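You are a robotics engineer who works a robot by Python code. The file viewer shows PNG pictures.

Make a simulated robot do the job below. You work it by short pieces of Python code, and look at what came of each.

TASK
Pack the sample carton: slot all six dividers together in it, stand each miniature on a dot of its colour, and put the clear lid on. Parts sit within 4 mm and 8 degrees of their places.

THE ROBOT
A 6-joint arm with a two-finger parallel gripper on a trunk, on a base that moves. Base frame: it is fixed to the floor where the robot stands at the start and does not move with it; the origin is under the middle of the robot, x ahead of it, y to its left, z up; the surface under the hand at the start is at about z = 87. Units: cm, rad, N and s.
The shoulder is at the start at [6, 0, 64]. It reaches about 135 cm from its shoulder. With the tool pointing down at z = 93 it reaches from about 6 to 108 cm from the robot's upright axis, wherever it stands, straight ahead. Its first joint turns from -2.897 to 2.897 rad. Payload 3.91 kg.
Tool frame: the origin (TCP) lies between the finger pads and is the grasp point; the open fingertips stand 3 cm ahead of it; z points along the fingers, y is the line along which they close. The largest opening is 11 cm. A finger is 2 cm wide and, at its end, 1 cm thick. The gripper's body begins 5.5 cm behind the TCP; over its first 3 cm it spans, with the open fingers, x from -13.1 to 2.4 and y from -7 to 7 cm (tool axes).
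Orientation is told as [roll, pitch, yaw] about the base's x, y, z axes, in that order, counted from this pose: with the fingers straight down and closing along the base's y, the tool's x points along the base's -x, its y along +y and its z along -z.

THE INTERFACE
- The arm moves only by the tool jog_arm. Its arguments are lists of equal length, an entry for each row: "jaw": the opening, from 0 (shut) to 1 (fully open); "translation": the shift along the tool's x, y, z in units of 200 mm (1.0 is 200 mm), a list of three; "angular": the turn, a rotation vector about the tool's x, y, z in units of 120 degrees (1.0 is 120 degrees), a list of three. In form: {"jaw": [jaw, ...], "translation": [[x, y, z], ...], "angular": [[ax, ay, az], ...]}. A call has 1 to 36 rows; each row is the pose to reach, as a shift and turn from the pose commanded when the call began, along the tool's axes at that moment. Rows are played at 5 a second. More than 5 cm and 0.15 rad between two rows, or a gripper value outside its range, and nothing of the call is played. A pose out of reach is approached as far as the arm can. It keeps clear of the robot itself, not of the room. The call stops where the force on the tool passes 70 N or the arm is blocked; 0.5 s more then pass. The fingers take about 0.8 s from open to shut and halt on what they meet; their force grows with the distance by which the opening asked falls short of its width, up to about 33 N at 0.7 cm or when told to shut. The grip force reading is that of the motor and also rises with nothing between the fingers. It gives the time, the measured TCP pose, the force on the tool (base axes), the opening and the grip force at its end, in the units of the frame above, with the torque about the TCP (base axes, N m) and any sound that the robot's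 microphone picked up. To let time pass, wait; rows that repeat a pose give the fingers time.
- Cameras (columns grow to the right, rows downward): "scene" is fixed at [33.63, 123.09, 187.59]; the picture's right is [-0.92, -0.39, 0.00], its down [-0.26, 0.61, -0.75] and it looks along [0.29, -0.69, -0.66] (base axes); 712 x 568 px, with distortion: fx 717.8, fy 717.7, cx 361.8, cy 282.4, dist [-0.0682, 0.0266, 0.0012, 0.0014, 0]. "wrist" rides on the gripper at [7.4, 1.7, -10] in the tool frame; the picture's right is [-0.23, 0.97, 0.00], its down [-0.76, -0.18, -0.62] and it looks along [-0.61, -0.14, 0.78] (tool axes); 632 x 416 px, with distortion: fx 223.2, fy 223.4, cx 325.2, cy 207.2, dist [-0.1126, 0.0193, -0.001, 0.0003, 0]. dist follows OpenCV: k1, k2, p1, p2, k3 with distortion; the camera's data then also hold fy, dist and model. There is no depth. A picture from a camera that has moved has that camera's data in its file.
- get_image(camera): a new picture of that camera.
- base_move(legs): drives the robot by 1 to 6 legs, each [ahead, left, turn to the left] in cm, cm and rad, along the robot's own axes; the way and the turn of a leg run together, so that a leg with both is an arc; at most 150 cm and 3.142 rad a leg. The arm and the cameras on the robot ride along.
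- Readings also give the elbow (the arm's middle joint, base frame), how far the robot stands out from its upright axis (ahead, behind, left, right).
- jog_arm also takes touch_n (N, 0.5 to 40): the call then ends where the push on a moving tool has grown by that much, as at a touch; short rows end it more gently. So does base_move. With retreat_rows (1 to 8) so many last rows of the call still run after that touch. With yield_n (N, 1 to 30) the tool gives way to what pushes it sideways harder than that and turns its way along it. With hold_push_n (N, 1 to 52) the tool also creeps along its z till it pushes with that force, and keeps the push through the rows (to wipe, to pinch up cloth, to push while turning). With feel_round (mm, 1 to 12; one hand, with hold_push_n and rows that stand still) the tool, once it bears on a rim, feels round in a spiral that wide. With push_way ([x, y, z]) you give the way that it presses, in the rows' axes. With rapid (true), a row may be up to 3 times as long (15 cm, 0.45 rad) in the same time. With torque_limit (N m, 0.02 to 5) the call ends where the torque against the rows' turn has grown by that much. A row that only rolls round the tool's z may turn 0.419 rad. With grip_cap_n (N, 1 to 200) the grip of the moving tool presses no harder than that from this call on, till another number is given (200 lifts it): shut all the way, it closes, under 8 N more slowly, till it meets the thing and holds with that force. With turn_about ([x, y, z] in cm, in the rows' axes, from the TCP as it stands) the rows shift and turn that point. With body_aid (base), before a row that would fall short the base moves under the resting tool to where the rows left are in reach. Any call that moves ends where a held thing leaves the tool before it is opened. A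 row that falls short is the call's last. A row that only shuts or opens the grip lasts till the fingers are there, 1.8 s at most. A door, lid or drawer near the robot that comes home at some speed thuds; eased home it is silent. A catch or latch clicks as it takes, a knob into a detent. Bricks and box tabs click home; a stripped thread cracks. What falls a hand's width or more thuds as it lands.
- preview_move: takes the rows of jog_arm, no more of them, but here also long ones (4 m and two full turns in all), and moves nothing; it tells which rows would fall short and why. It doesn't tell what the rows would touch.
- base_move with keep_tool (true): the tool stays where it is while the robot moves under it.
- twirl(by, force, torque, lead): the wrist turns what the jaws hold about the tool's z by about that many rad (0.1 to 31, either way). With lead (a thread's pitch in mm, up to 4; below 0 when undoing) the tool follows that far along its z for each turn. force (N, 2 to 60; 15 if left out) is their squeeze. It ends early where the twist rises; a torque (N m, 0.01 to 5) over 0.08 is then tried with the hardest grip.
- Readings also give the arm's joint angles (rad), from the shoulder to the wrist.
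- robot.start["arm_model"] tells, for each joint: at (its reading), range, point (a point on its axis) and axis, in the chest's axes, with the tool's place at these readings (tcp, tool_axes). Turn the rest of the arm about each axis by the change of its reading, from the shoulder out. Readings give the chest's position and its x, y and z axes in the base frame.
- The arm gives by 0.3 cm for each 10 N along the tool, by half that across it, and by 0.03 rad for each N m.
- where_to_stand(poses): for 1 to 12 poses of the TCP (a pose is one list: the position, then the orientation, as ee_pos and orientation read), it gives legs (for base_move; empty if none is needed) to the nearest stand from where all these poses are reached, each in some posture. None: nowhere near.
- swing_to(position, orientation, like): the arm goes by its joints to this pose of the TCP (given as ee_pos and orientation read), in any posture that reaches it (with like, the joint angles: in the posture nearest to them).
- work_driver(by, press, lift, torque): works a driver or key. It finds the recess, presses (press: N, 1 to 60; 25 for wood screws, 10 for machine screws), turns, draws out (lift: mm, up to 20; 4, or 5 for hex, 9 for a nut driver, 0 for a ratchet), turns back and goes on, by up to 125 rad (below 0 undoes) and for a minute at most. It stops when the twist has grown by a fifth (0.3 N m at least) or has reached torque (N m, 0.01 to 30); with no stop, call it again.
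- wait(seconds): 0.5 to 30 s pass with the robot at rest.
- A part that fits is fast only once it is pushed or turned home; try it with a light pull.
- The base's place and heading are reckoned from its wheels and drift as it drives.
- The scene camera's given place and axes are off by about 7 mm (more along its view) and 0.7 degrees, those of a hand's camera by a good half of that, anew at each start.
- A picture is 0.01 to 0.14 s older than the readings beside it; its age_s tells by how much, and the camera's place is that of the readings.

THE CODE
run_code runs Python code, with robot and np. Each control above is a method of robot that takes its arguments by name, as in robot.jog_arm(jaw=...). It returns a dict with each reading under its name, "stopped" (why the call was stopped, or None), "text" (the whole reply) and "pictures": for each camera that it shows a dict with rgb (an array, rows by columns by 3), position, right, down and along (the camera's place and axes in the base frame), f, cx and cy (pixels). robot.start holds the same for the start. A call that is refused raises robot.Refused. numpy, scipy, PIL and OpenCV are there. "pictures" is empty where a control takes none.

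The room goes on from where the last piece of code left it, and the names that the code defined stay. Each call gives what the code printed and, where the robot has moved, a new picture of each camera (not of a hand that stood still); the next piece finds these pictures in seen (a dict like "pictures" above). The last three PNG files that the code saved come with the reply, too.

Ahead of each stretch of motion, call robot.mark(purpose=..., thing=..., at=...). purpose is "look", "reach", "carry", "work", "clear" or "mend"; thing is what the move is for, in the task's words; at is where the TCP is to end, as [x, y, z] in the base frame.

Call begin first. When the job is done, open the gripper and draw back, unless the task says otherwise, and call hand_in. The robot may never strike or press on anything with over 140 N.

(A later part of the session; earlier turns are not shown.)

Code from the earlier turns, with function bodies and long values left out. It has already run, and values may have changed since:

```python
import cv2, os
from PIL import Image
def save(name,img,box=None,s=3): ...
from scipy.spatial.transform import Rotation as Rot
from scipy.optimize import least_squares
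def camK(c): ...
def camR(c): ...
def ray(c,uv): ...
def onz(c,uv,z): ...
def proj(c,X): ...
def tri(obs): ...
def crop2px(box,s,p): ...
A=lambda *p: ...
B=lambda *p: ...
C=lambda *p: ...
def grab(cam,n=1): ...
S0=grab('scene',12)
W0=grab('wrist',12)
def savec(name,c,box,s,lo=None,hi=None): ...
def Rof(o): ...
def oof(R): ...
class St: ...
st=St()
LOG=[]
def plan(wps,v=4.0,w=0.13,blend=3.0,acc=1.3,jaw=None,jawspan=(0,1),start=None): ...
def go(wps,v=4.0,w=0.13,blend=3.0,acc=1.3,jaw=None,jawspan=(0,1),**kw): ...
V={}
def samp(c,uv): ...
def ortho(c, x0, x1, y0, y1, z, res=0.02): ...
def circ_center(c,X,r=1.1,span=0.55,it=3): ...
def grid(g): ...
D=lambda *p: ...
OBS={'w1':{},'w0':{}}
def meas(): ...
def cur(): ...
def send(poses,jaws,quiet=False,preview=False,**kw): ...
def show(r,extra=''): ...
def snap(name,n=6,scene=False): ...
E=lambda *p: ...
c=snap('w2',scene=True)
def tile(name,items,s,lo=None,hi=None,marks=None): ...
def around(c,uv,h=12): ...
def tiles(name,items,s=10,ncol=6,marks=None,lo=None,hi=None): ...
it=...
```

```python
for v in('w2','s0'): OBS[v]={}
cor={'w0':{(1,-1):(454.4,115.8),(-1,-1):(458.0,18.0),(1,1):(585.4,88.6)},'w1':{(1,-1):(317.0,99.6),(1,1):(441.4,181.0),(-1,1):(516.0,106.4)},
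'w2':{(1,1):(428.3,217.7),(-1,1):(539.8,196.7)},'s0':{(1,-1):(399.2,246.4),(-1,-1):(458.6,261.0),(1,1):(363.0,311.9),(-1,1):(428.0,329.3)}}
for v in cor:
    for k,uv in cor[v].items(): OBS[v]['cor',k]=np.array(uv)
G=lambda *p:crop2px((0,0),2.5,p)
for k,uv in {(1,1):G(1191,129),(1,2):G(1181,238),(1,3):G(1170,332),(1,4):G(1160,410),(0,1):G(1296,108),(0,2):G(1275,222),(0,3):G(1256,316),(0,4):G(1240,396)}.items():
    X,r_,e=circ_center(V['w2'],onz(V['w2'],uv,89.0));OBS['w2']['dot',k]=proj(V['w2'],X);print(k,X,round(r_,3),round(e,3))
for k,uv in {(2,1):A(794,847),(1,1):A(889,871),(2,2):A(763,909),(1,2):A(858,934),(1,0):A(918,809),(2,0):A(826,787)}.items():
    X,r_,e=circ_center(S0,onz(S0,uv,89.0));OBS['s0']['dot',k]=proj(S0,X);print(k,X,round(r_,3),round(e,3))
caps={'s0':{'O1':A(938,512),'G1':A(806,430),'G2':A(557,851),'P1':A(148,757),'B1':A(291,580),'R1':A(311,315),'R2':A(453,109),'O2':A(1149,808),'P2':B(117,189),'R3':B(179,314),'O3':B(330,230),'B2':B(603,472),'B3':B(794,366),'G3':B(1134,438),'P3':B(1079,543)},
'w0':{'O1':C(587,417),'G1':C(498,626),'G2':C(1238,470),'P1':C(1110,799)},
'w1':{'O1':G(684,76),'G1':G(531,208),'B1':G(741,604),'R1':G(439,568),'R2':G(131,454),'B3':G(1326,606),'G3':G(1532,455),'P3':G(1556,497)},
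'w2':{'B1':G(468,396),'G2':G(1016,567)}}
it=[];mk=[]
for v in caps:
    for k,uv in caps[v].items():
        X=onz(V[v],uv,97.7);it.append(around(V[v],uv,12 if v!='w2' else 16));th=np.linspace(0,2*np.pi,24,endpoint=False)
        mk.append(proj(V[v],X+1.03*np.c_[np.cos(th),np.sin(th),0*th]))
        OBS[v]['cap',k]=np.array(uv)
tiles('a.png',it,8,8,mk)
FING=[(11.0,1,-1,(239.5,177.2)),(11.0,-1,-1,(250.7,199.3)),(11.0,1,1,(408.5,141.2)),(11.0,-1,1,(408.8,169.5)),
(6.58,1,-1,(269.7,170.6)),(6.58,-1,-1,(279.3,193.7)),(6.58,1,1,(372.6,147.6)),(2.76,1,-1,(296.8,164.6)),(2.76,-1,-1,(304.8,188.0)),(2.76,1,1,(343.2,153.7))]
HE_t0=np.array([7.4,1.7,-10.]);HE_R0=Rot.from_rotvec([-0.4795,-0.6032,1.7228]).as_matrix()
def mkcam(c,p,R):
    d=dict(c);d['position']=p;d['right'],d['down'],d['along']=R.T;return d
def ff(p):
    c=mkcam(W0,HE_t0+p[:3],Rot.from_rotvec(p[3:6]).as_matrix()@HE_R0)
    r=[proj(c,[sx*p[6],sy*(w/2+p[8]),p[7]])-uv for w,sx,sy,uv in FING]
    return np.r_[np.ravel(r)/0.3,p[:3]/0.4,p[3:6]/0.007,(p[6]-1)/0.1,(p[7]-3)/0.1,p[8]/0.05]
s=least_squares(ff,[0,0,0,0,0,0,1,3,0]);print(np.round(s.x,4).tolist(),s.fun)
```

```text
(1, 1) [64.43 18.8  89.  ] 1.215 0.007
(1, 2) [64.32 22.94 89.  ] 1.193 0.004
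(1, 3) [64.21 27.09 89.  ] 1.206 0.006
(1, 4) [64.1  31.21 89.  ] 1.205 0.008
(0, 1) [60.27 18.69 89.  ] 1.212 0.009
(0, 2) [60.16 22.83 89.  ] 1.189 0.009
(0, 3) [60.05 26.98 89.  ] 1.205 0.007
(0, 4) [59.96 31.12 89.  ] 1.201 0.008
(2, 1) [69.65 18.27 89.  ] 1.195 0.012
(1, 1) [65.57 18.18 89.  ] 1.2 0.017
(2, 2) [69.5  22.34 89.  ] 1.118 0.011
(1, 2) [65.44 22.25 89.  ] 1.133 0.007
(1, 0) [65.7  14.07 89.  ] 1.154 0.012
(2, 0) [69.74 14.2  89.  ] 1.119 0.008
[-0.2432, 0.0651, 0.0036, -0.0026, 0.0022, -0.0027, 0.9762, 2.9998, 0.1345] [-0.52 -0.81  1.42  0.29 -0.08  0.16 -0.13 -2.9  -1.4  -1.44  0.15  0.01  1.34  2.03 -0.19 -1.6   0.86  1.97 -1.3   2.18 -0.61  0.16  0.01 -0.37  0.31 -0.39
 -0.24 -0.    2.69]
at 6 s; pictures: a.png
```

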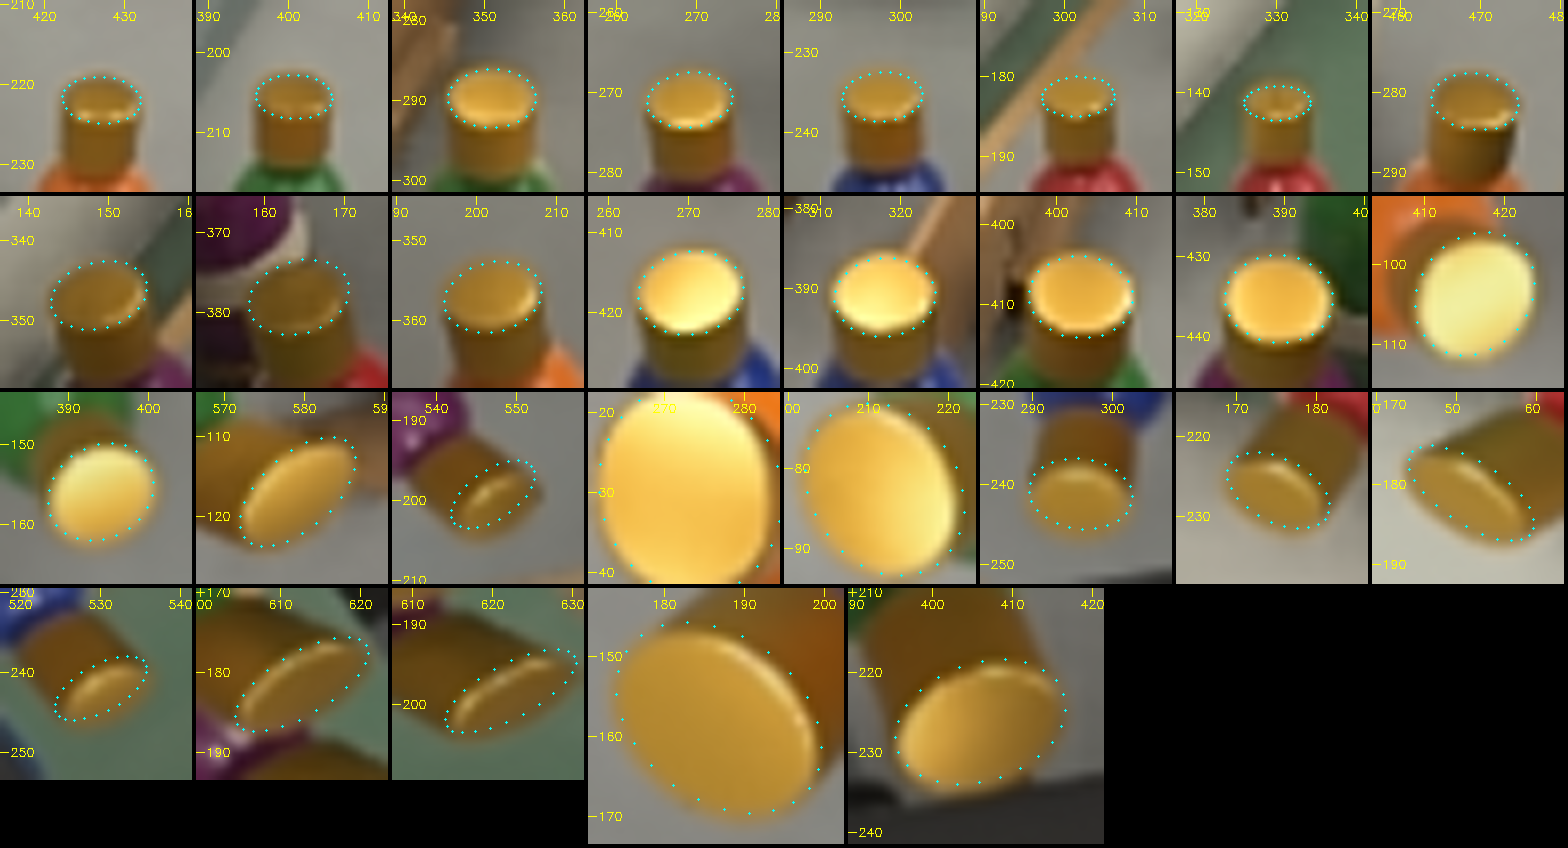

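```python
def edge_find(c,uv,nrm,span=2.5,mode='grad'):
    """offset (px) of the edge along nrm, and its strength"""
    t=np.arange(-span-1,span+1.01,0.25)
    I=samp(c,uv[:,None,:]+nrm[:,None,:]*t[None,:,None])
    g=np.linalg.norm(I[:,8:]-I[:,:-8],axis=-1);tt=t[4:-4]
    off=np.zeros(len(uv));stg=np.zeros(len(uv))
    for n in range(len(uv)):
        k=int(np.argmax(g[n]*np.exp(-0.5*(tt/(1.5*span))**2)));stg[n]=g[n,k]
        lo,hi=k,k
        while lo>0 and g[n,lo-1]>0.6*g[n,k] and k-lo<5: lo-=1
        while hi<len(tt)-1 and g[n,hi+1]>0.6*g[n,k] and hi-k<5: hi+=1
        w_=g[n,lo:hi+1]-0.6*g[n,k]+1e-6;off[n]=(w_*tt[lo:hi+1]).sum()/w_.sum()
        if k==0 or k==len(tt)-1: stg[n]=0
    return off,stg
def cap_outline(c,X,r=1.05,h=1.3):
    d=X[:2]-np.array(c['position'])[:2];D_=np.linalg.norm(d);a0=np.arctan2(d[1],d[0])
    half=np.pi if D_<r else np.pi/2+np.arcsin(r/D_)
    th=a0+np.linspace(-half,half,21);N=np.c_[np.cos(th),np.sin(th),0*th]
    Pn=X+r*N;T=np.c_[-np.sin(th),np.cos(th),0*th]
    if D_>4:
        for k in(0,-1):
            for dz in np.linspace(0.3,h,4):
                Pn=np.vstack([Pn,X+r*N[k]-[0,0,dz]]);T=np.vstack([T,[0,0,1]]);
        N=np.vstack([N,[N[0]]*4,[N[-1]]*4])
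    uv=proj(c,Pn);t=proj(c,Pn+0.01*T)-uv;n=np.c_[t[:,1],-t[:,0]];n/=np.linalg.norm(n,axis=1,keepdims=True)
    n*=np.sign(((proj(c,Pn+0.01*N)-uv)*n).sum(1))[:,None]
    return uv,n
def cap_fit(c,X,r=1.05,span=2.0,it=4):
    X=np.array(X,float)
    for k in range(it):
        uv,n=cap_outline(c,X,r);off,sg=edge_find(c,uv,n,span if k<2 else 1.5);ok=sg>12
        tgt=uv+n*off[:,None]
        def f(p):
            u2,_=cap_outline(c,X+[p[0],p[1],0],r+p[2])
            if len(u2)!=len(uv): return np.r_[np.full(ok.sum(),9.),0]
            return np.r_[((u2-tgt)*n).sum(1)[ok],(r+p[2]-1.05)/0.1]
        s=least_squares(f,[0,0,0],loss='soft_l1',f_scale=0.25);X[:2]+=s.x[:2];r+=s.x[2]
    return X,r,np.sqrt(np.mean(s.fun**2))
it=[];mk=[]
for v in caps:
    for k,uv in caps[v].items():
        X,r_,e=cap_fit(V[v],onz(V[v],uv,97.7));OBS[v]['cap',k]=proj(V[v],X);print(v,k,X,round(r_,2),round(e,2),proj(V[v],X)-uv)
        it.append(around(V[v],uv,12 if v!='w2' else 16));mk.append(cap_outline(V[v],X,r_)[0])
tiles('a.png',it,8,8,mk)
```

```text
s0 O1 [68.39  5.37 97.7 ] 1.03 0.16 [-0.11  0.01]
s0 G1 [75.64  1.85 97.7 ] 1.03 0.14 [-0.1  -0.21]
s0 G2 [74.64 31.2  97.7 ] 0.98 0.34 [-0.13 -0.18]
s0 P1 [91.44 32.4  97.7 ] 0.98 0.29 [-0.22 -0.  ]
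s0 B1 [91.43 20.14 97.7 ] 1.0 0.18 [-0.29 -0.12]
s0 R1 [99.5   2.13 97.7 ] 1.02 0.25 [-0.25 -0.09]
s0 R2 [101.35 -17.26  97.7 ] 1.0 0.27 [-0.1  -0.53]
s0 O2 [54.77 20.17 97.7 ] 1.02 0.13 [ 0.09 -0.07]
s0 P2 [101.    58.59  97.7 ] 1.04 0.28 [-0.24  0.34]
s0 R3 [94.45 63.53 97.7 ] 1.02 0.19 [-0.63  0.21]
s0 O3 [91.23 56.9  97.7 ] 1.01 0.23 [-0.45 -0.21]
s0 B2 [74.3  63.71 97.7 ] 0.96 0.34 [-0.18 -0.27]
s0 B3 [69.76 55.83 97.7 ] 0.97 0.37 [-0.24 -0.63]
s0 G3 [55.71 53.98 97.7 ] 1.03 0.29 [-0.09 -0.34]
s0 P3 [55.83 59.63 97.7 ] 0.99 0.35 [ 0.01 -0.02]
w0 O1 [67.18  5.82 97.7 ] 0.95 0.37 [0.41 0.77]
w0 G1 [74.43  2.32 97.7 ] 0.97 0.39 [0.25 0.55]
w0 G2 [73.58 31.63 97.7 ] 1.02 0.25 [-0.34  0.76]
w0 P1 [90.36 32.95 97.7 ] 1.02 0.15 [0.79 1.73]
w1 O1 [67.3   5.48 97.7 ] 0.99 0.16 [-0.67  0.16]
w1 G1 [74.59  1.96 97.7 ] 0.97 0.39 [-1.27  0.39]
w1 B1 [90.45 20.25 97.7 ] 1.01 0.19 [-0.27  0.97]
w1 R1 [98.32  2.34 97.7 ] 1.01 0.15 [-0.48  0.83]
w1 R2 [ 99.92 -16.69  97.7 ] 1.01 0.14 [-0.94  0.93]
w1 B3 [68.94 56.11 97.7 ] 0.99 0.32 [0.64 0.89]
w1 G3 [54.74 54.29 97.7 ] 1.05 0.37 [0.27 0.55]
w1 P3 [54.89 60.07 97.7 ] 1.01 0.2 [0.29 1.14]
w2 B1 [90.72 20.53 97.7 ] 1.02 0.13 [-0.55  0.97]
w2 G2 [73.87 31.7  97.7 ] 1.0 0.27 [0.06 1.29]
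at 6 s; pictures: a.png
```

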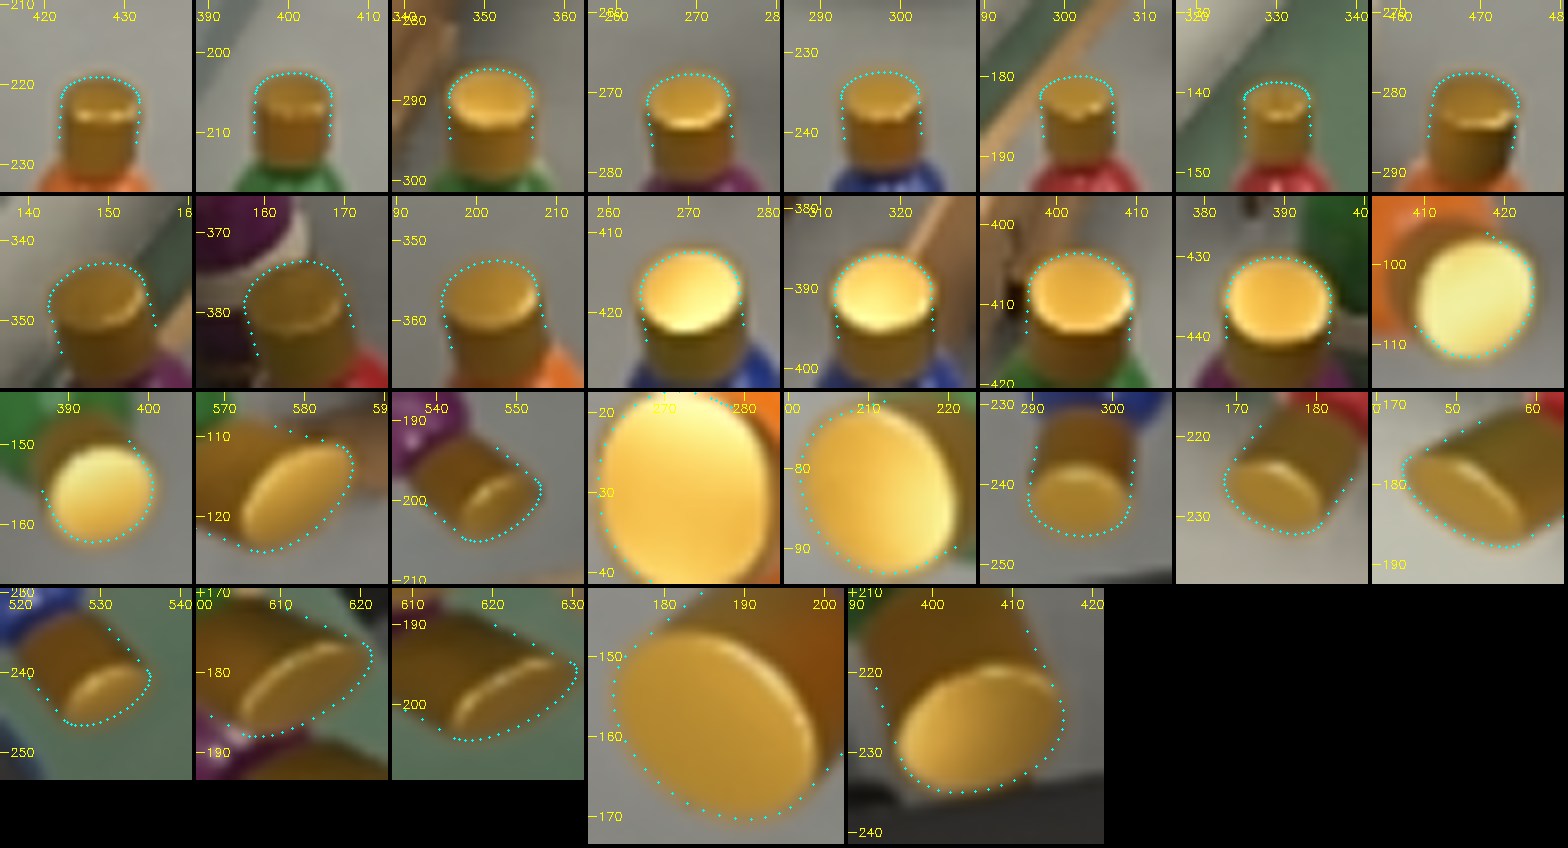

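```python
def rv(R): return Rot.from_matrix(R).as_rotvec()
def rm(v): return Rot.from_rotvec(v).as_matrix()
capn=sorted(caps['s0'])
M={'he':np.zeros(6),'fin':np.array([1,3,0.13]),'off':np.zeros(6),'sc':np.zeros(6),'grid':np.array([64.3,22.9,89.,0.027,4.14]),'box':np.array([6.35,10.5,95.2,0,0]),'capz':np.array([97.7])}
for k in capn: M['cap',k]=onz(S0,OBS['s0']['cap',k],97.7)[:2]-[0.8,-0.3]
def cframe(M):
    g=M['grid'];return np.array([g[0],g[1],0]),rm([0,0,g[3]])
def point(M,key):
    o,Rz=cframe(M);g=M['grid']
    if key[0]=='dot': return o+Rz@[(key[1][0]-1)*g[4],(key[1][1]-2)*g[4],g[2]]
    if key[0]=='cor': b=M['box'];return o+Rz@[key[1][0]*b[0]+b[3],key[1][1]*b[1]+b[4],b[2]]
    if key[0]=='cap': return np.r_[M[key],M['capz']]
    return M[key]
def he(M): return HE_t0+M['he'][:3],rm(M['he'][3:])@HE_R0
def toolpose(M,v): 
    p,R=V[v]['cmd'];d=M['v',v];return p+d[:3],rm(d[3:])@R
def cam(v,M_=None):
    M_=M if M_ is None else M_
    c=V[v]
    if 'cmd' not in c: return mkcam(c,np.array(S0['position'])+M_['sc'][:3],rm(M_['sc'][3:])@camR(S0))
    p,R=toolpose(M_,v);t,Rh=he(M_);return mkcam(c,p+R@t,R@Rh)
SIG={'dot':0.1,'cor':0.35,'cap':0.25,'pt':0.35}
def view_prior(M,v):
    c=V[v];p,R=toolpose(M,v)
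    r=[(p-c['tp'])/0.11,rv(R@c['tR'].T)/0.002,(p+R@HE_t0-c['position'])/0.12,rv(R@HE_R0@camR(c).T)/0.002]
    if c.get('usecmd',True): r+=[(M['v',v][:3]-M['off'][:3])/0.08,(M['v',v][3:]-M['off'][3:])/0.004]
    return np.concatenate(r)
def view_obs(M,v):
    ks=list(OBS.get(v,{}))
    if not ks: return np.zeros(0)
    e=proj(cam(v,M),[point(M,k) for k in ks])-np.array([OBS[v][k] for k in ks])
    return (e/np.array([SIG[k[0]] for k in ks])[:,None]).ravel()
def resid(M,views):
    r=[M['he'][:3]/0.3,M['he'][3:]/0.005,M['sc'][:3]/0.7,M['sc'][3:]/0.01,(M['fin']-[1,3,0.13])/[0.1,0.05,0.1],M['box'][3:]/0.03,M['off']/[.2,.2,.2,.004,.004,.004]]
    t,Rh=he(M);c=mkcam(W0,t,Rh);a,zt,dy=M['fin']
    r.append((proj(c,[[sx*a,sy*(w/2+dy),zt] for w,sx,sy,uv in FING])-np.array([f[3] for f in FING])).ravel()/0.45)
    for v in views:
        if 'cmd' in V[v]: r.append(view_prior(M,v))
        r.append(view_obs(M,v))
    return np.concatenate(r)
def solve(keys,fun,loss='soft_l1'):
    sz=[len(M[k]) for k in keys];ix=np.r_[0,np.cumsum(sz)]
    def un(x):
        M2=dict(M)
        for k,a,b in zip(keys,ix[:-1],ix[1:]): M2[k]=x[a:b]
        return M2
    s=least_squares(lambda x:fun(un(x)),np.concatenate([M[k] for k in keys]).astype(float),loss=loss,f_scale=2.0,x_scale='jac')
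    M.update(un(s.x));cov=np.linalg.pinv(s.jac.T@s.jac);sd=np.sqrt(np.diag(cov))
    return s,{k:sd[a:b] for k,a,b in zip(keys,ix[:-1],ix[1:])}
def BA(views,pr=('he','fin','off','sc','grid','box','capz')):
    for v in views:
        if 'cmd' in V[v]: M.setdefault(('v',v),np.zeros(6))
    keys=[k for k in M if k[0]!='v' or k[1] in views]
    s,sd=solve(keys,lambda m:resid(m,views))
    print('rms',np.sqrt(np.mean(s.fun**2)))
    for k in keys:
        if k in pr or k[0]=='v': print(k,np.round(M[k],4).tolist(),'+-',np.round(sd[k],3).tolist())
    for v in views:
        e=view_obs(M,v);print(v,'obs rms',np.sqrt(np.mean(e**2)).round(2) if len(e) else None,[k for k,x in zip(OBS[v],e.reshape(-1,2)) if np.abs(x).max()>3])
for j in range(3): OBS['w1'].pop(('dot',(j,0)),None)
BA(['s0','w0','w1','w2'])
for k in capn: print(k,M['cap',k])
```

```text
rms 0.5369615822051991
he [-0.1914, 0.1757, 0.026, 0.003, -0.0017, 0.0012] +- [0.042, 0.026, 0.082, 0.001, 0.001, 0.002]
fin [0.9759, 3.0036, 0.1445] +- [0.014, 0.049, 0.022]
off [-0.0402, 0.1405, 0.0523, -0.002, 0.0014, -0.0015] +- [0.065, 0.067, 0.064, 0.002, 0.002, 0.002]
sc [-0.1542, 0.4066, 1.0436, 0.0051, 0.005, -0.0036] +- [0.286, 0.33, 0.303, 0.002, 0.001, 0.002]
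grid [64.4719, 22.8934, 89.1938, 0.0266, 4.0859] +- [0.059, 0.07, 0.133, 0.002, 0.011]
box [6.3909, 10.4678, 94.9435, -0.0153, 0.0132] +- [0.022, 0.033, 0.125, 0.014, 0.017]
capz [97.7234] +- [0.12]
('v', 'w0') [0.0246, 0.1441, 0.0182, -0.0004, 0.0001, -0.0014] +- [0.06, 0.065, 0.058, 0.001, 0.001, 0.001]
('v', 'w1') [-0.0441, 0.1221, 0.0833, -0.003, 0.0033, -0.0039] +- [0.051, 0.054, 0.052, 0.001, 0.001, 0.001]
('v', 'w2') [-0.1081, 0.1773, 0.0636, -0.0044, 0.0024, -0.0009] +- [0.06, 0.06, 0.054, 0.001, 0.001, 0.001]
s0 obs rms 0.46 []
w0 obs rms 0.56 []
w1 obs rms 0.45 []
w2 obs rms 0.4 []
B1 [90.59 20.54]
B2 [73.71 64.1 ]
B3 [69.11 56.2 ]
G1 [74.71  2.27]
G2 [73.86 31.58]
G3 [54.98 54.32]
O1 [67.44  5.79]
O2 [53.88 20.53]
O3 [90.63 57.28]
P1 [90.66 32.84]
P2 [100.42  58.97]
P3 [55.14 60.01]
R1 [98.54  2.61]
R2 [100.19 -16.52]
R3 [93.9  63.91]
at 6 s; pictures: none, as the robot has not moved
```

```python
cs={v:cam(v) for v in('s0','w0','w1','w2')}
pp={'L1 top -y':[('w1',E(272,335)),('w2',(286.3,15))],'L1 top +y':[('w0',C(1139,575)),('w2',(342,223.5)),('s0',A(392,902)),('w1',E(1300,866))],
'L1 bot -y':[('w1',E(320,150)),('w2',(296,18.5))],'L1 bot +y':[('w0',C(1055,528)),('s0',A(396,1015))],
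'L2 top -y':[('w2',(208.3,43)),('s0',A(447,580))],'L2 top +y':[('w0',C(1100,686)),('w2',(273,191.5)),('s0',A(252,862)),('w1',E(1120,1095))],'L2 bot -y':[('w1',E(168,432)),('w2',(236,38.7))],'L2 bot +y':[('w0',C(1028,632)),('s0',A(261,977)),('w1',E(1088,875))]}
for k,o in pp.items(): print(k,*tri([(cs[v],uv) for v,uv in o]))
def planeview(c,O,ax,ay,ra,rb,res=0.02):
    a=np.arange(ra[0],ra[1],res);b=np.arange(rb[1],rb[0],-res)
    Bb,Aa=np.meshgrid(b,a,indexing='ij');X=np.array(O)+Aa[...,None]*np.array(ax)+Bb[...,None]*np.array(ay)
    uv=proj(c,X.reshape(-1,3)).reshape(*Aa.shape,2).astype(np.float32)
    img=np.ascontiguousarray(np.clip(cv2.remap(c['avg'],uv[...,0],uv[...,1],cv2.INTER_CUBIC),0,255).astype(np.uint8))
    for x in range(int(np.ceil(ra[0])),int(np.ceil(ra[1]))):
        u=int((x-ra[0])/res);cv2.line(img,(u,0),(u,8),(255,255,0),1);cv2.putText(img,str(x),(u-8,20),0,0.4,(255,255,0),1)
    for y in range(int(np.ceil(rb[0])),int(np.ceil(rb[1]))):
        u=int((rb[1]-y)/res);cv2.line(img,(0,u),(8,u),(255,255,0),1);cv2.putText(img,str(y),(10,u+4),0,0.4,(255,255,0),1)
    return img
ax=[-np.sin(.0266),np.cos(.0266),0]
Image.fromarray(np.vstack([planeview(cs[v],[x,23.2,0],ax,[0,0,1],(-12,12),(87,95.5)) for v,x in(('w1',80.2),('w0',80.2),('w1',86.2),('w2',86.2))])).save('a.png')
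```

```text
L1 top -y [80.66 13.46 94.14] [array([ 0.15, -0.  ]), array([-0.22, -0.27])]
L1 top +y [80.21 32.89 93.94] [array([-1.29,  0.91]), array([-0.86, -1.96]), array([ 0.15, -0.24]), array([2.72, 0.72])]
L1 bot -y [80.6  13.28 87.99] [array([-0.1, -0. ]), array([0.12, 0.16])]
L1 bot +y [80.11 33.32 88.15] [array([0.  , 0.02]), array([0.02, 0.01])]
L2 top -y [86.76 13.62 93.88] [array([ 0.24, -0.11]), array([-0.08, -0.04])]
L2 top +y [86.55 31.78 93.25] [array([-10.43,   1.61]), array([13.64, 27.56]), array([ 1.71, -1.68]), array([-8.36, -5.05])]
L2 bot -y [86.53 13.43 88.17] [array([ 0.11, -0.01]), array([-0.17, -0.15])]
L2 bot +y [85.99 33.5  88.19] [array([-0.34, -0.35]), array([0.13, 0.02]), array([0.01, 0.6 ])]
at 6 s; pictures: a.png
```

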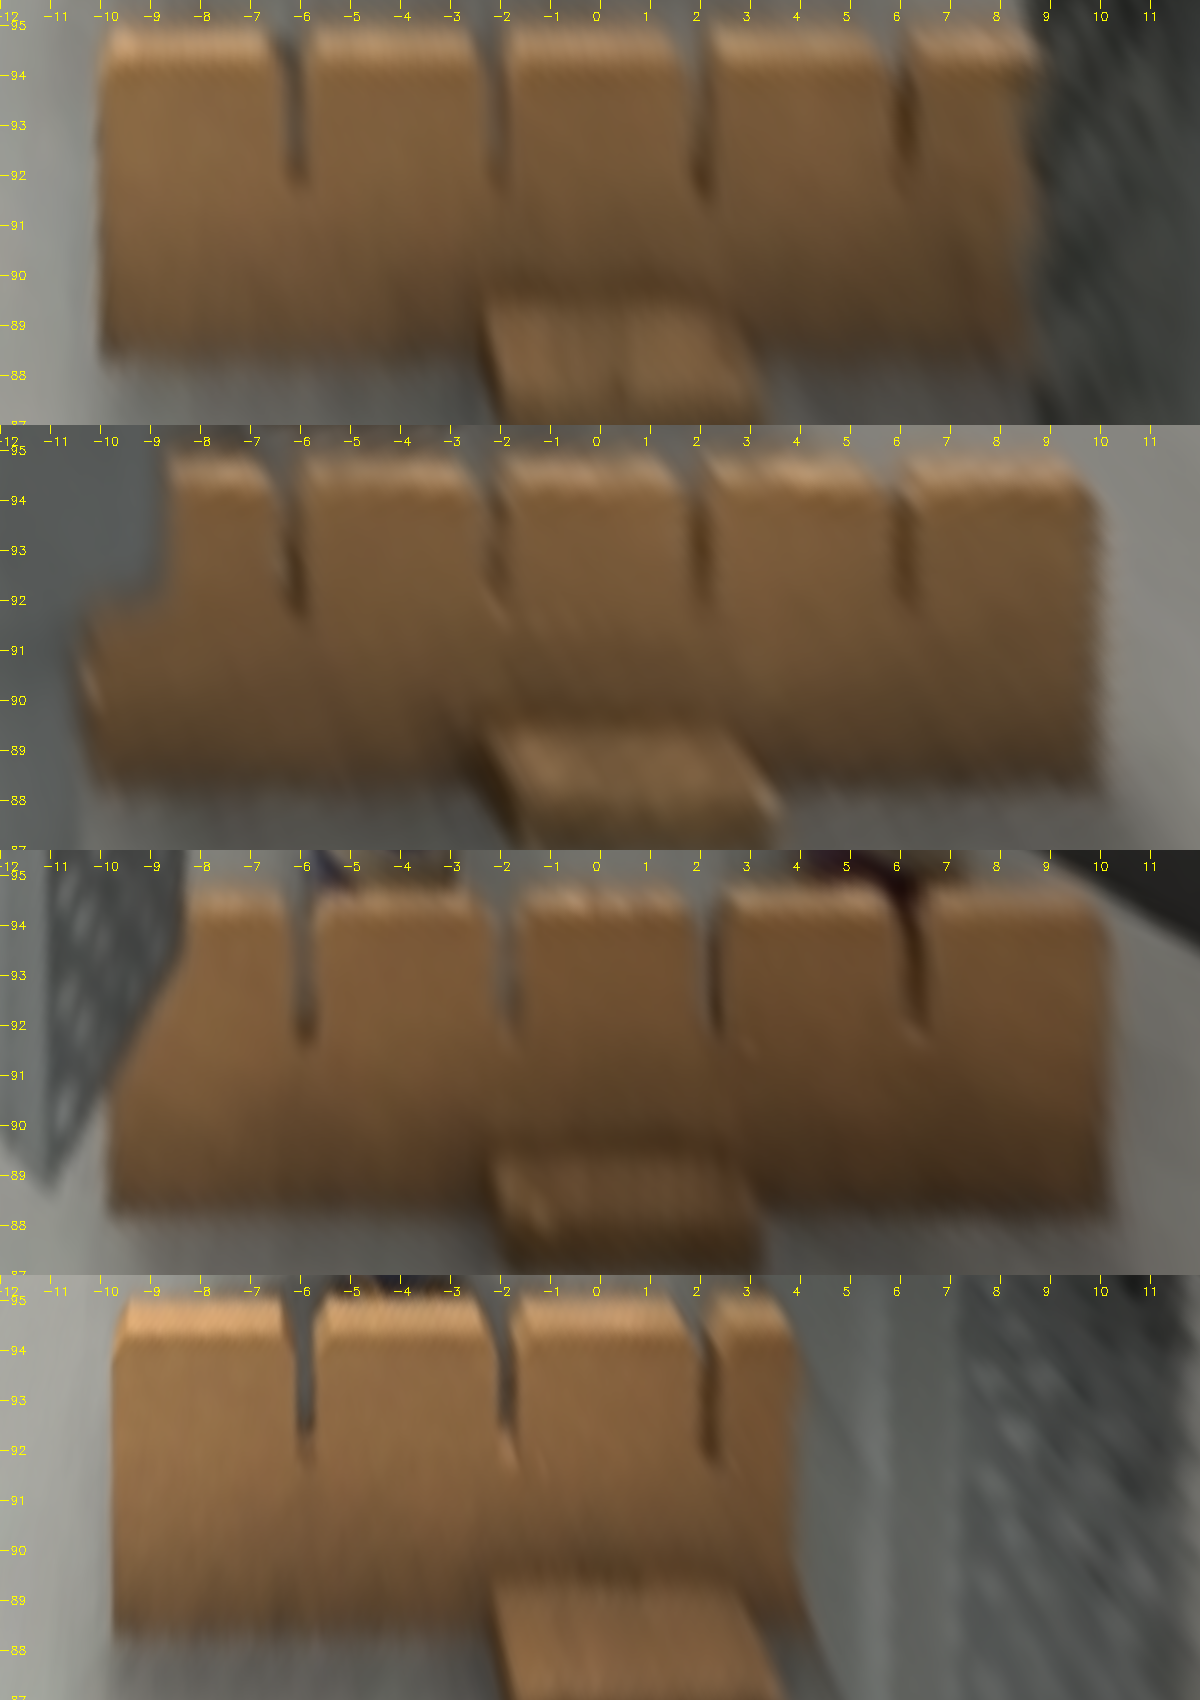

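```python
# mask of the robot's own parts in the hand picture
def selfmask(c):
    m=np.zeros((416,632),np.uint8)
    cv2.fillPoly(m,[np.array([(60,416),(120,322),(152,268),(330,247),(497,217),(545,276),(632,400),(632,416)])],1)
    t,Rh=he(M);ct=mkcam(W0,t,Rh);w=c['w']/2
    for sg in(-1,1):
        for (z0,z1,th,hw) in((3.1,0.5,1.15,1.1),(1.3,-5,1.8,1.2)):
            pts=[[x,sg*y,z] for x in(-hw,hw) for y in(w,w+th) for z in np.linspace(z0,z1,5)]
            cv2.fillConvexPoly(m,cv2.convexHull(np.round(proj(ct,pts)).astype(np.int32)),1)
    return cv2.dilate(m,np.ones((5,5),np.uint8))
def free(c,uv):
    H,W_=c['avg'].shape[:2];u=np.round(uv).astype(int);ok=(u[:,0]>3)&(u[:,0]<W_-4)&(u[:,1]>3)&(u[:,1]<H-4)
    if 'cmd' in c:
        m=selfmask(c);ok[ok]&=m[u[ok,1],u[ok,0]]==0
    return ok
def brown(c):
    d=dict(c);a=c['avg'];b=a[...,0]-a[...,2];d['avg']=np.stack([b,0*b,0*b],-1);return d
def div_samples(dim,kind):
    L,H,t=dim;p=M['grid'][4];S=[]
    sl=np.array([-1.5,-.5,.5,1.5])*p if kind=='L' else np.array([-.5,.5])*p
    for u in np.linspace(-0.95,0.95,61 if kind=='L' else 37):
        a=u*(10 if kind=='L' else 5.95);near=np.abs(sl-a).min()<0.7
        if not(near and kind=='L'): S.append((a,H,0,1,0))
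        if not(near and kind=='S'): S.append((a,0,0,-1,1))
    for u in np.linspace(0.12,0.88,14):
        S+=[(L/2,u*H,1,0,2),(-L/2,u*H,-1,0,3)]
    return np.array(S)
def div_pts(c,O,R,dim,kind):
    S=div_samples(dim,kind);q=R.T@(np.array(c['position'])-O)   # frame: (along, normal, up)
    s=np.sign(q[1]) if abs(q[1])>dim[2]/2 else np.sign(q[1])
    vis=(q[0]-S[:,0])*S[:,2]+(q[2]-S[:,1])*S[:,3]>0
    Xl=np.c_[S[:,0],np.where(vis,-s,s)*dim[2]/2,S[:,1]]
    X=O+Xl@R.T;T=np.c_[-S[:,3],0*S[:,0],S[:,2]]@R.T;N=np.c_[S[:,2],0*S[:,0],S[:,3]]@R.T
    return X,T,S
def normals(c,X,T):
    uv=proj(c,X);t=proj(c,X+0.01*T)-uv;n=np.c_[t[:,1],-t[:,0]];return uv,n/np.linalg.norm(n,axis=1,keepdims=True)
def div_fit(cams,O,R,dim,kind,sig,dsig=(1e-3,1e-3,1e-3),sel=None,spans=(3,2,1.5,1.5),thr=18,pic=None,box=None):
    O0,R0_,dim0=np.array(O,float),R.copy(),np.array(dim,float);x=np.zeros(9)
    un=lambda x:(O0+R0_@x[:3],R0_@rm(x[3:6]),dim0+x[6:])
    for sp in spans:
        T_=[]
        for n_,c in enumerate(cams):
            X,T,S=div_pts(c,*un(x),kind);uv,n=normals(c,X,T);ok=free(c,uv)
            if sel is not None: ok&=sel(n_,S,uv)
            off,sg=edge_find(brown(c),uv,n,sp);ok&=sg>thr;T_.append((uv+n*off[:,None],n,ok))
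        def f(x):
            r=[x/np.r_[sig,dsig]]
            for c,(tg,n,ok) in zip(cams,T_):
                r.append(((proj(c,div_pts(c,*un(x),kind)[0])-tg)*n).sum(1)[ok]/0.4)
            return np.concatenate(r)
        s=least_squares(f,x,loss='cauchy',f_scale=1.0,x_scale=np.r_[sig,dsig]);x=s.x
    sd=np.sqrt(np.diag(np.linalg.pinv(s.jac.T@s.jac)))
    print('n',[int(t[2].sum()) for t in T_],'med',np.median(np.abs(s.fun[9:])).round(2),'sd',np.round(sd,3).tolist())
    if pic:
        items=[];mk=[]
        for c,(tg,n,ok) in zip(cams,T_):
            uv=proj(c,div_pts(c,*un(x),kind)[0]);H,W_=c['avg'].shape[:2]
            b=box or (int(max(uv[:,0].min()-8,0)),int(max(uv[:,1].min()-8,0)),int(min(uv[:,0].max()+8,W_)),int(min(uv[:,1].max()+8,H)))
            items.append((c,b));mk.append(uv[ok])
        tile(pic,items,max(1,min(6,1600//sum(b[2]-b[0] for c,b in items))),marks=mk)
    return un(x)
Rdiv=lambda yaw:rm([0,0,yaw])
def pr(O,R,dim=None): print('O',np.round(O,3).tolist(),'rpy',np.round(Rot.from_matrix(R).as_euler('xyz'),4).tolist(),'' if dim is None else np.round(dim,3).tolist())
DIV={}
nost=lambda n,S,uv:~((S[:,4]==1)&(np.abs(S[:,0])<3.5))
for k,O in(('L1',[80.4,23.25,88.15]),('L2',[86.4,23.4,88.15])):
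    DIV[k]=div_fit([cs[v] for v in('w2','w1','w0','s0')],O,Rdiv(np.pi/2+0.0266),[20.05,5.9,0.3],'L',[.3,.3,.3,.05,.002,.02],(.2,.2,.05),sel=nost,pic=k+'.png');pr(*DIV[k])
```

```text
n [111, 81, 73, 110] med 0.15 sd [0.017, 0.015, 0.029, 0.004, 0.002, 0.001, 0.044, 0.037, 0.026]
O [80.444, 23.297, 88.15] rpy [0.0039, 0.0004, 1.5952] [20.113, 6.149, 0.261]
n [60, 71, 59, 111] med 0.26 sd [0.016, 0.025, 0.045, 0.007, 0.002, 0.001, 0.043, 0.066, 0.041]
O [86.407, 23.45, 88.227] rpy [-0.0017, -0.0001, 1.5944] [20.048, 6.121, 0.278]
at 6 s; pictures: L1.png, L2.png
```

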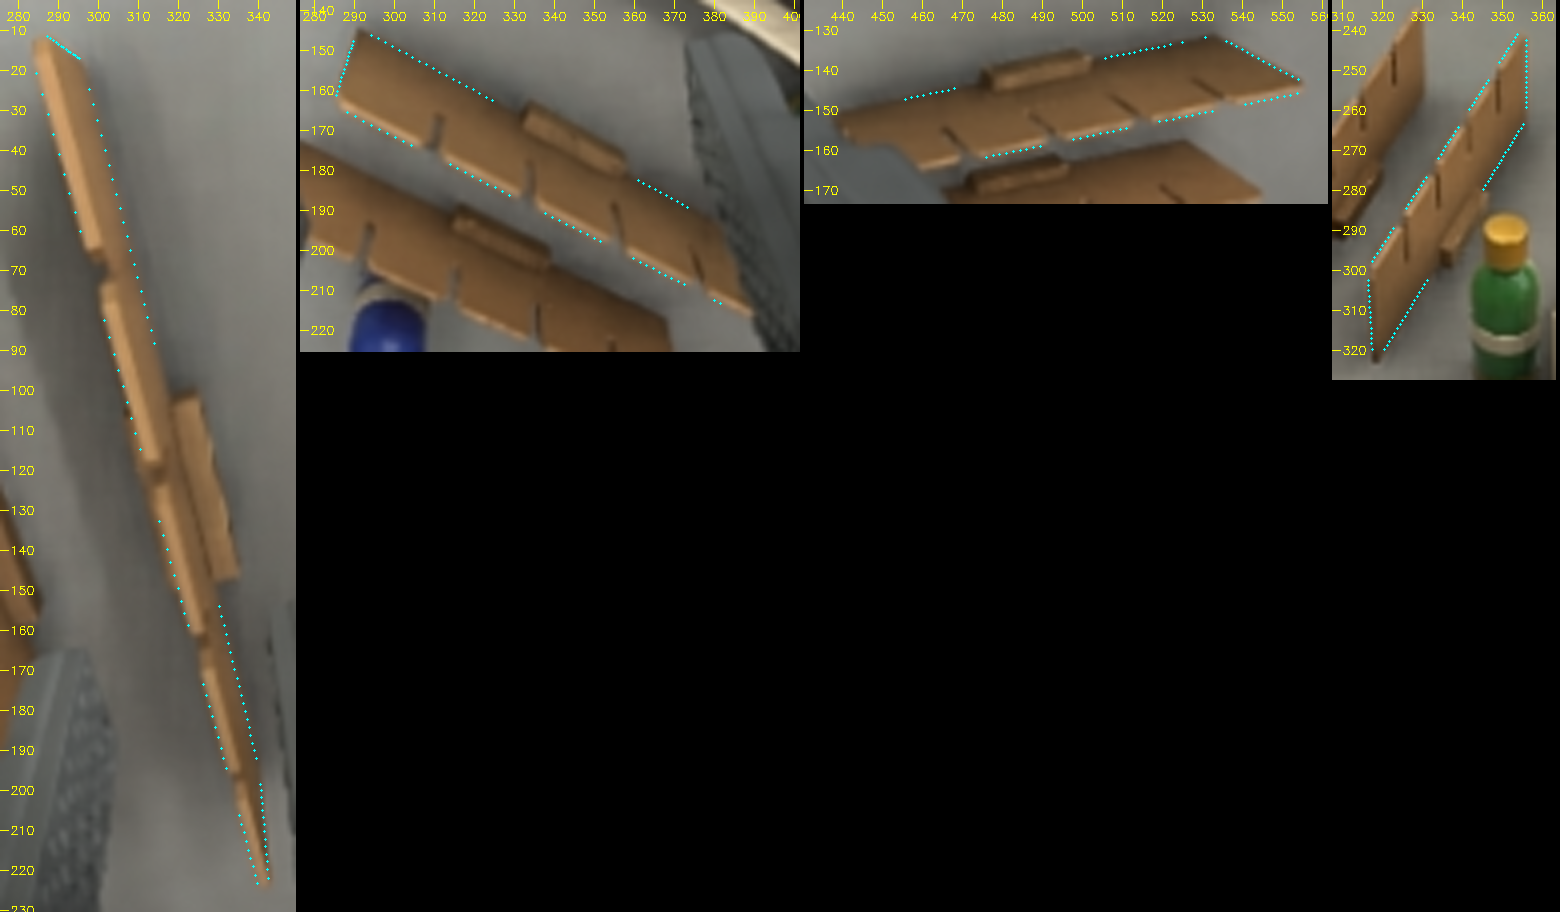

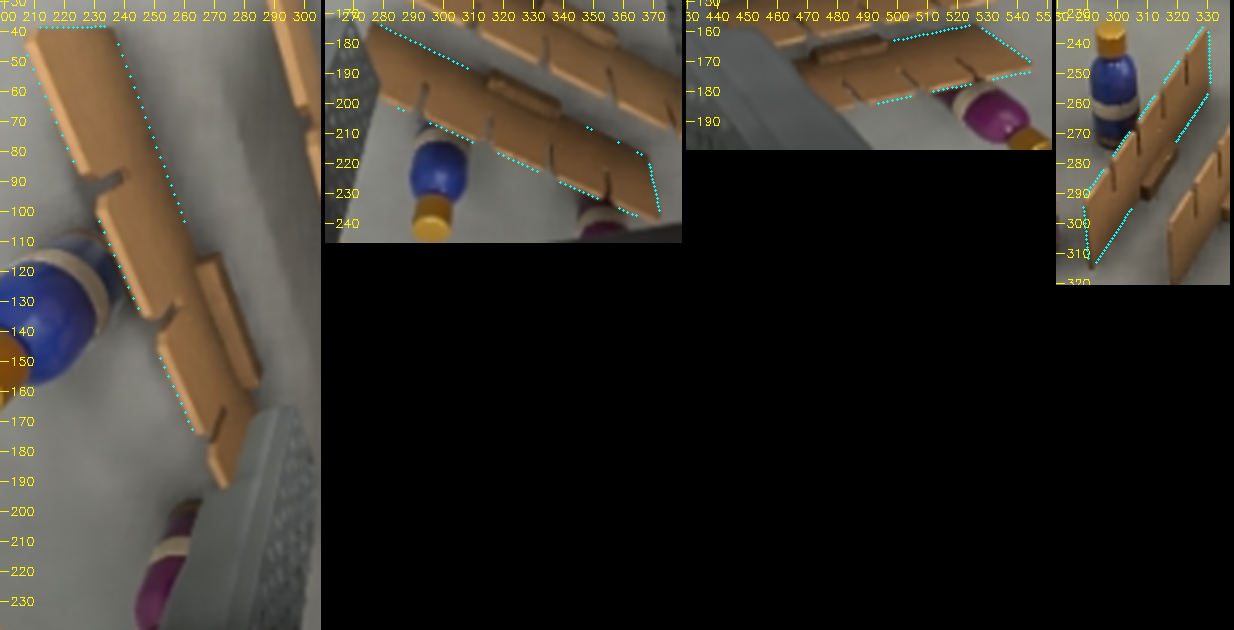

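```python
st.d=M['v','w2'].copy()
def aim(p,R,d=None):
    d=st.d if d is None else d
    R=np.array(R) if np.ndim(R)==2 else Rof(R)
    return np.array(p,float)-d[:3],rm(-d[3:])@R
O,R,dim=DIV['L1'];yaw=Rot.from_matrix(R).as_euler('xyz')[2]
g=[O[0],O[1],94.6]
r=go([aim([g[0],g[1],99],[0,0,yaw]),aim(g,[0,0,yaw])],v=3,jaw=0.17)
c=snap('w3')
M['v','w3']=st.d.copy()
c=cam('w3')
X,T,S=div_pts(c,*DIV['L1'],'L')
tile('a.png',[(c,(150,0,632,270))],3,marks=[np.vstack([proj(c,X),proj(c,[point(M,('dot',(i,j))) for i in range(3) for j in range(5)]),proj(c,[point(M,('cor',(i,1))) for i in(-1,1)])])])
```

```text
t 7.5 pos [80.49, 23.35, 94.62] ori [0.0, -0.002, 1.595] F [0.2, 0.5, 0.0] T [-0.02, -0.01, 0.05] w 1.95 gf 0.1 stop None 
w3 cam in tool [ 7.36  1.73 -9.89] [-0.4784, -0.6029, 1.7222]
w3 cam in tool [  7.1    1.77 -10.  ] [-0.4777, -0.5995, 1.7246]
at 8 s; pictures: scene, wrist, a.png
```

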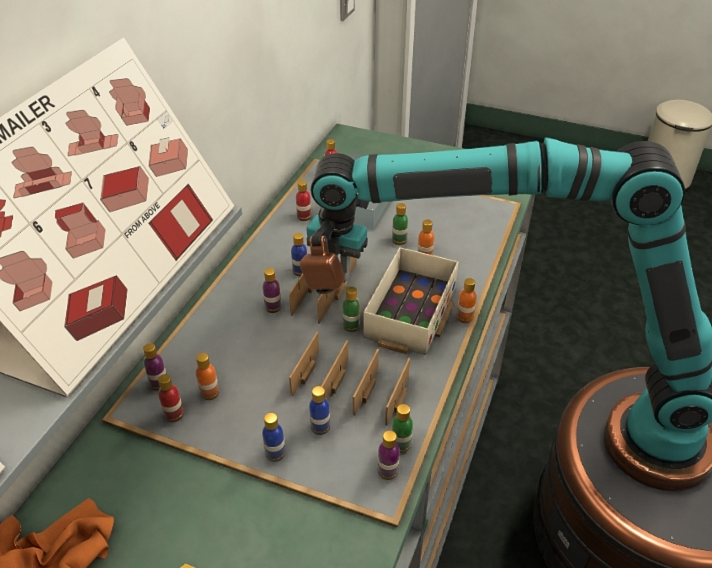

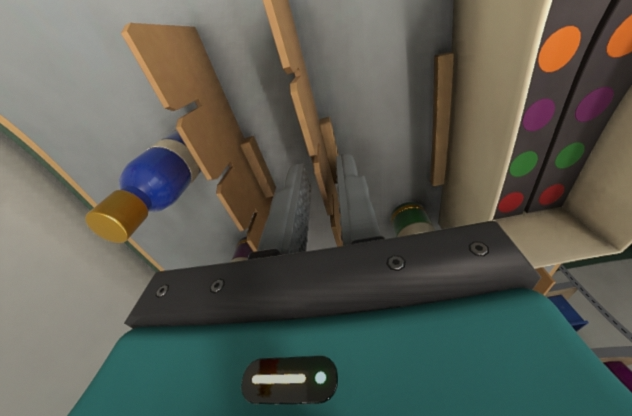

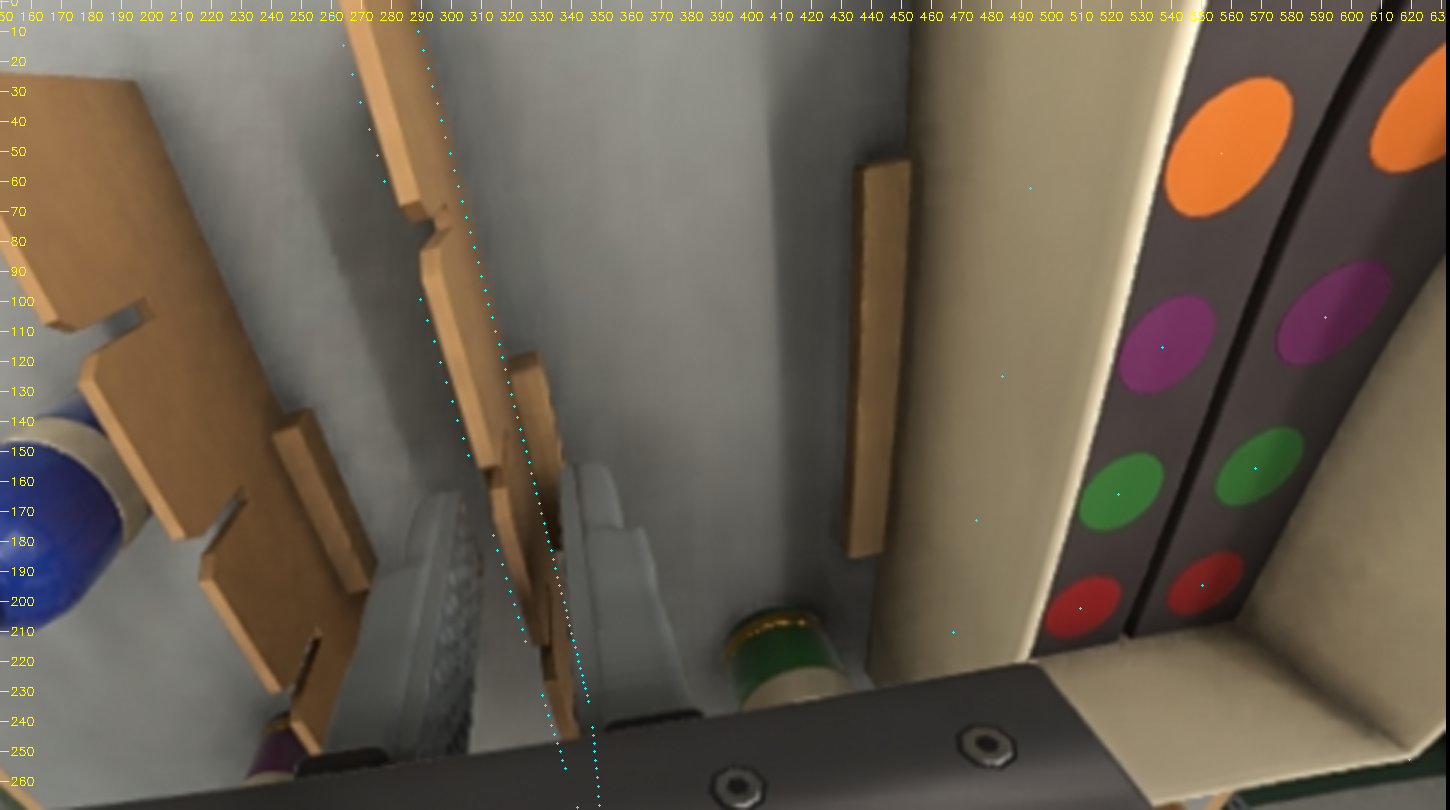

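```python
COL={0:'B',1:'O',2:'P',3:'G',4:'R'}
def colname(rgb):
    r,g,b=rgb
    if b>r*1.25 and b>g*1.25: return 'B'
    if g>r*1.25 and g>b*1.25: return 'G'
    if r>g*1.35 and b>g*1.25: return 'P'
    if r>g*1.35 and g>b*1.55 and r>b*3: return 'O'
    if r>g*2.2 and r>b*2.2: return 'R'
    return '?'
def circ2(c,X,r=1.2,span=0.4,it=3):
    """like circ_center, but uses only rays whose inside has the dot's colour and whose outside is the dark insert"""
    X=np.array(X,float);cn=colname(samp(c,proj(c,X)[None])[0]);n=48
    for k in range(it):
        th=np.linspace(0,2*np.pi,n,endpoint=False);rr=np.linspace(r-span,r+span,41)
        Pp=X+np.stack([np.cos(th)[:,None]*rr,np.sin(th)[:,None]*rr,0*th[:,None]*rr],-1)
        uv=proj(c,Pp.reshape(-1,3));I=samp(c,uv).reshape(n,41,3)
        ins=I[:,:4].mean(1);out=I[:,-4:].mean(1);d=ins-out
        ok=np.array([colname(i)==cn for i in ins])&(out.max(1)<115)&(out.max(1)-out.min(1)<24)&free(c,uv.reshape(n,41,2)[:,-1])
        if ok.sum()<n*0.45: return None
        a=((I-out[:,None])*d[:,None]).sum(-1)/((d*d).sum(-1)[:,None]+1e-6)
        re=rr[0]+np.clip(a,0,1).sum(1)*(rr[1]-rr[0])-0.5*(rr[1]-rr[0])
        f=lambda p:np.r_[(re-(p[2]+p[0]*np.cos(th)+p[1]*np.sin(th)))[ok],(p[2]-1.19)*0.5]
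        s=least_squares(f,[0,0,r],loss='cauchy',f_scale=0.02);X[:2]+=s.x[:2];r=s.x[2];span=max(0.3,span*0.85)
    return X,r,np.sqrt(np.mean(s.fun**2)),ok.mean(),cn
def locate(v,dots=None,capk=(),verbose=True,init=None):
    M['v',v]=(st.d.copy() if init is None else init);OBS[v]={}
    solve([('v',v)],lambda m:view_prior(m,v))
    for rep in range(2):
        c=cam(v);OBS[v]={}
        for i in range(3):
            for j in range(5):
                if dots is not None and (i,j) not in dots: continue
                X=point(M,('dot',(i,j)));uv=proj(c,X)
                if not free(c,uv[None])[0] or (X-c['position'])@c['along']<3: continue
                if colname(samp(c,uv[None])[0])!=COL[j]: continue
                q=circ2(c,X)
                if q is None or abs(q[1]-1.19)>0.07 or q[2]>0.03 or q[3]<0.6: continue
                OBS[v]['dot',(i,j)]=proj(c,q[0])
        for k in capk:
            X,r_,e=cap_fit(c,point(M,('cap',k)),r=1.0,span=3 if rep==0 else 2)
            if abs(r_-1)<0.08 and e<0.5: OBS[v]['cap',k]=proj(c,X)
        s,sd=solve([('v',v)],lambda m:np.r_[view_prior(m,v),view_obs(m,v)])
    e=view_obs(M,v);p,R=toolpose(M,v)
    if verbose: print(v,'obs',[k[1] for k in OBS[v]],'rms',np.sqrt(np.mean(e**2)).round(2) if len(e) else None,'\n  d',np.round(M['v',v],4).tolist(),'sd',np.round(sd['v',v],3).tolist(),'\n  tool',np.round(p,3).tolist(),np.round(oof(R),4).tolist())
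    st.d=M['v',v].copy();return cam(v)
c=locate('w3',capk=['B1'])
def intool(v,O,R):
    p,Rt=toolpose(M,v);return Rt.T@(O-p),Rt.T@R
q=div_fit([c],*DIV['L1'],'L',[.01,.2,.01,.01,.002,.02],(.001,.001,.05),sel=lambda n,S,uv:nost(n,S,uv)&(uv[:,1]<160),pic='a.png',box=(240,0,380,260));pr(*q);pr(*intool('w3',*q[:2]))
```

```text
w3 obs [(0, 2), (0, 3), (0, 4), (1, 1), (1, 2), (1, 3), (1, 4), 'B1'] rms 0.35 
  d [-0.057, 0.1754, 0.0671, -0.0034, 0.001, -0.0023] sd [0.013, 0.007, 0.009, 0.001, 0.001, 0.0] 
  tool [80.495, 23.295, 94.603] [-0.0014, -0.001, 1.5938]
n [34] med 0.09 sd [0.01, 0.024, 0.01, 0.007, 0.002, 0.002, 0.001, 0.001, 0.04]
O [80.417, 23.296, 88.15] rpy [0.0021, 0.0004, 1.5944] [20.113, 6.149, 0.255]
O [0.003, 0.088, 6.453] rpy [-3.1381, -0.0013, 3.141]
at 8 s; pictures: a.png
```

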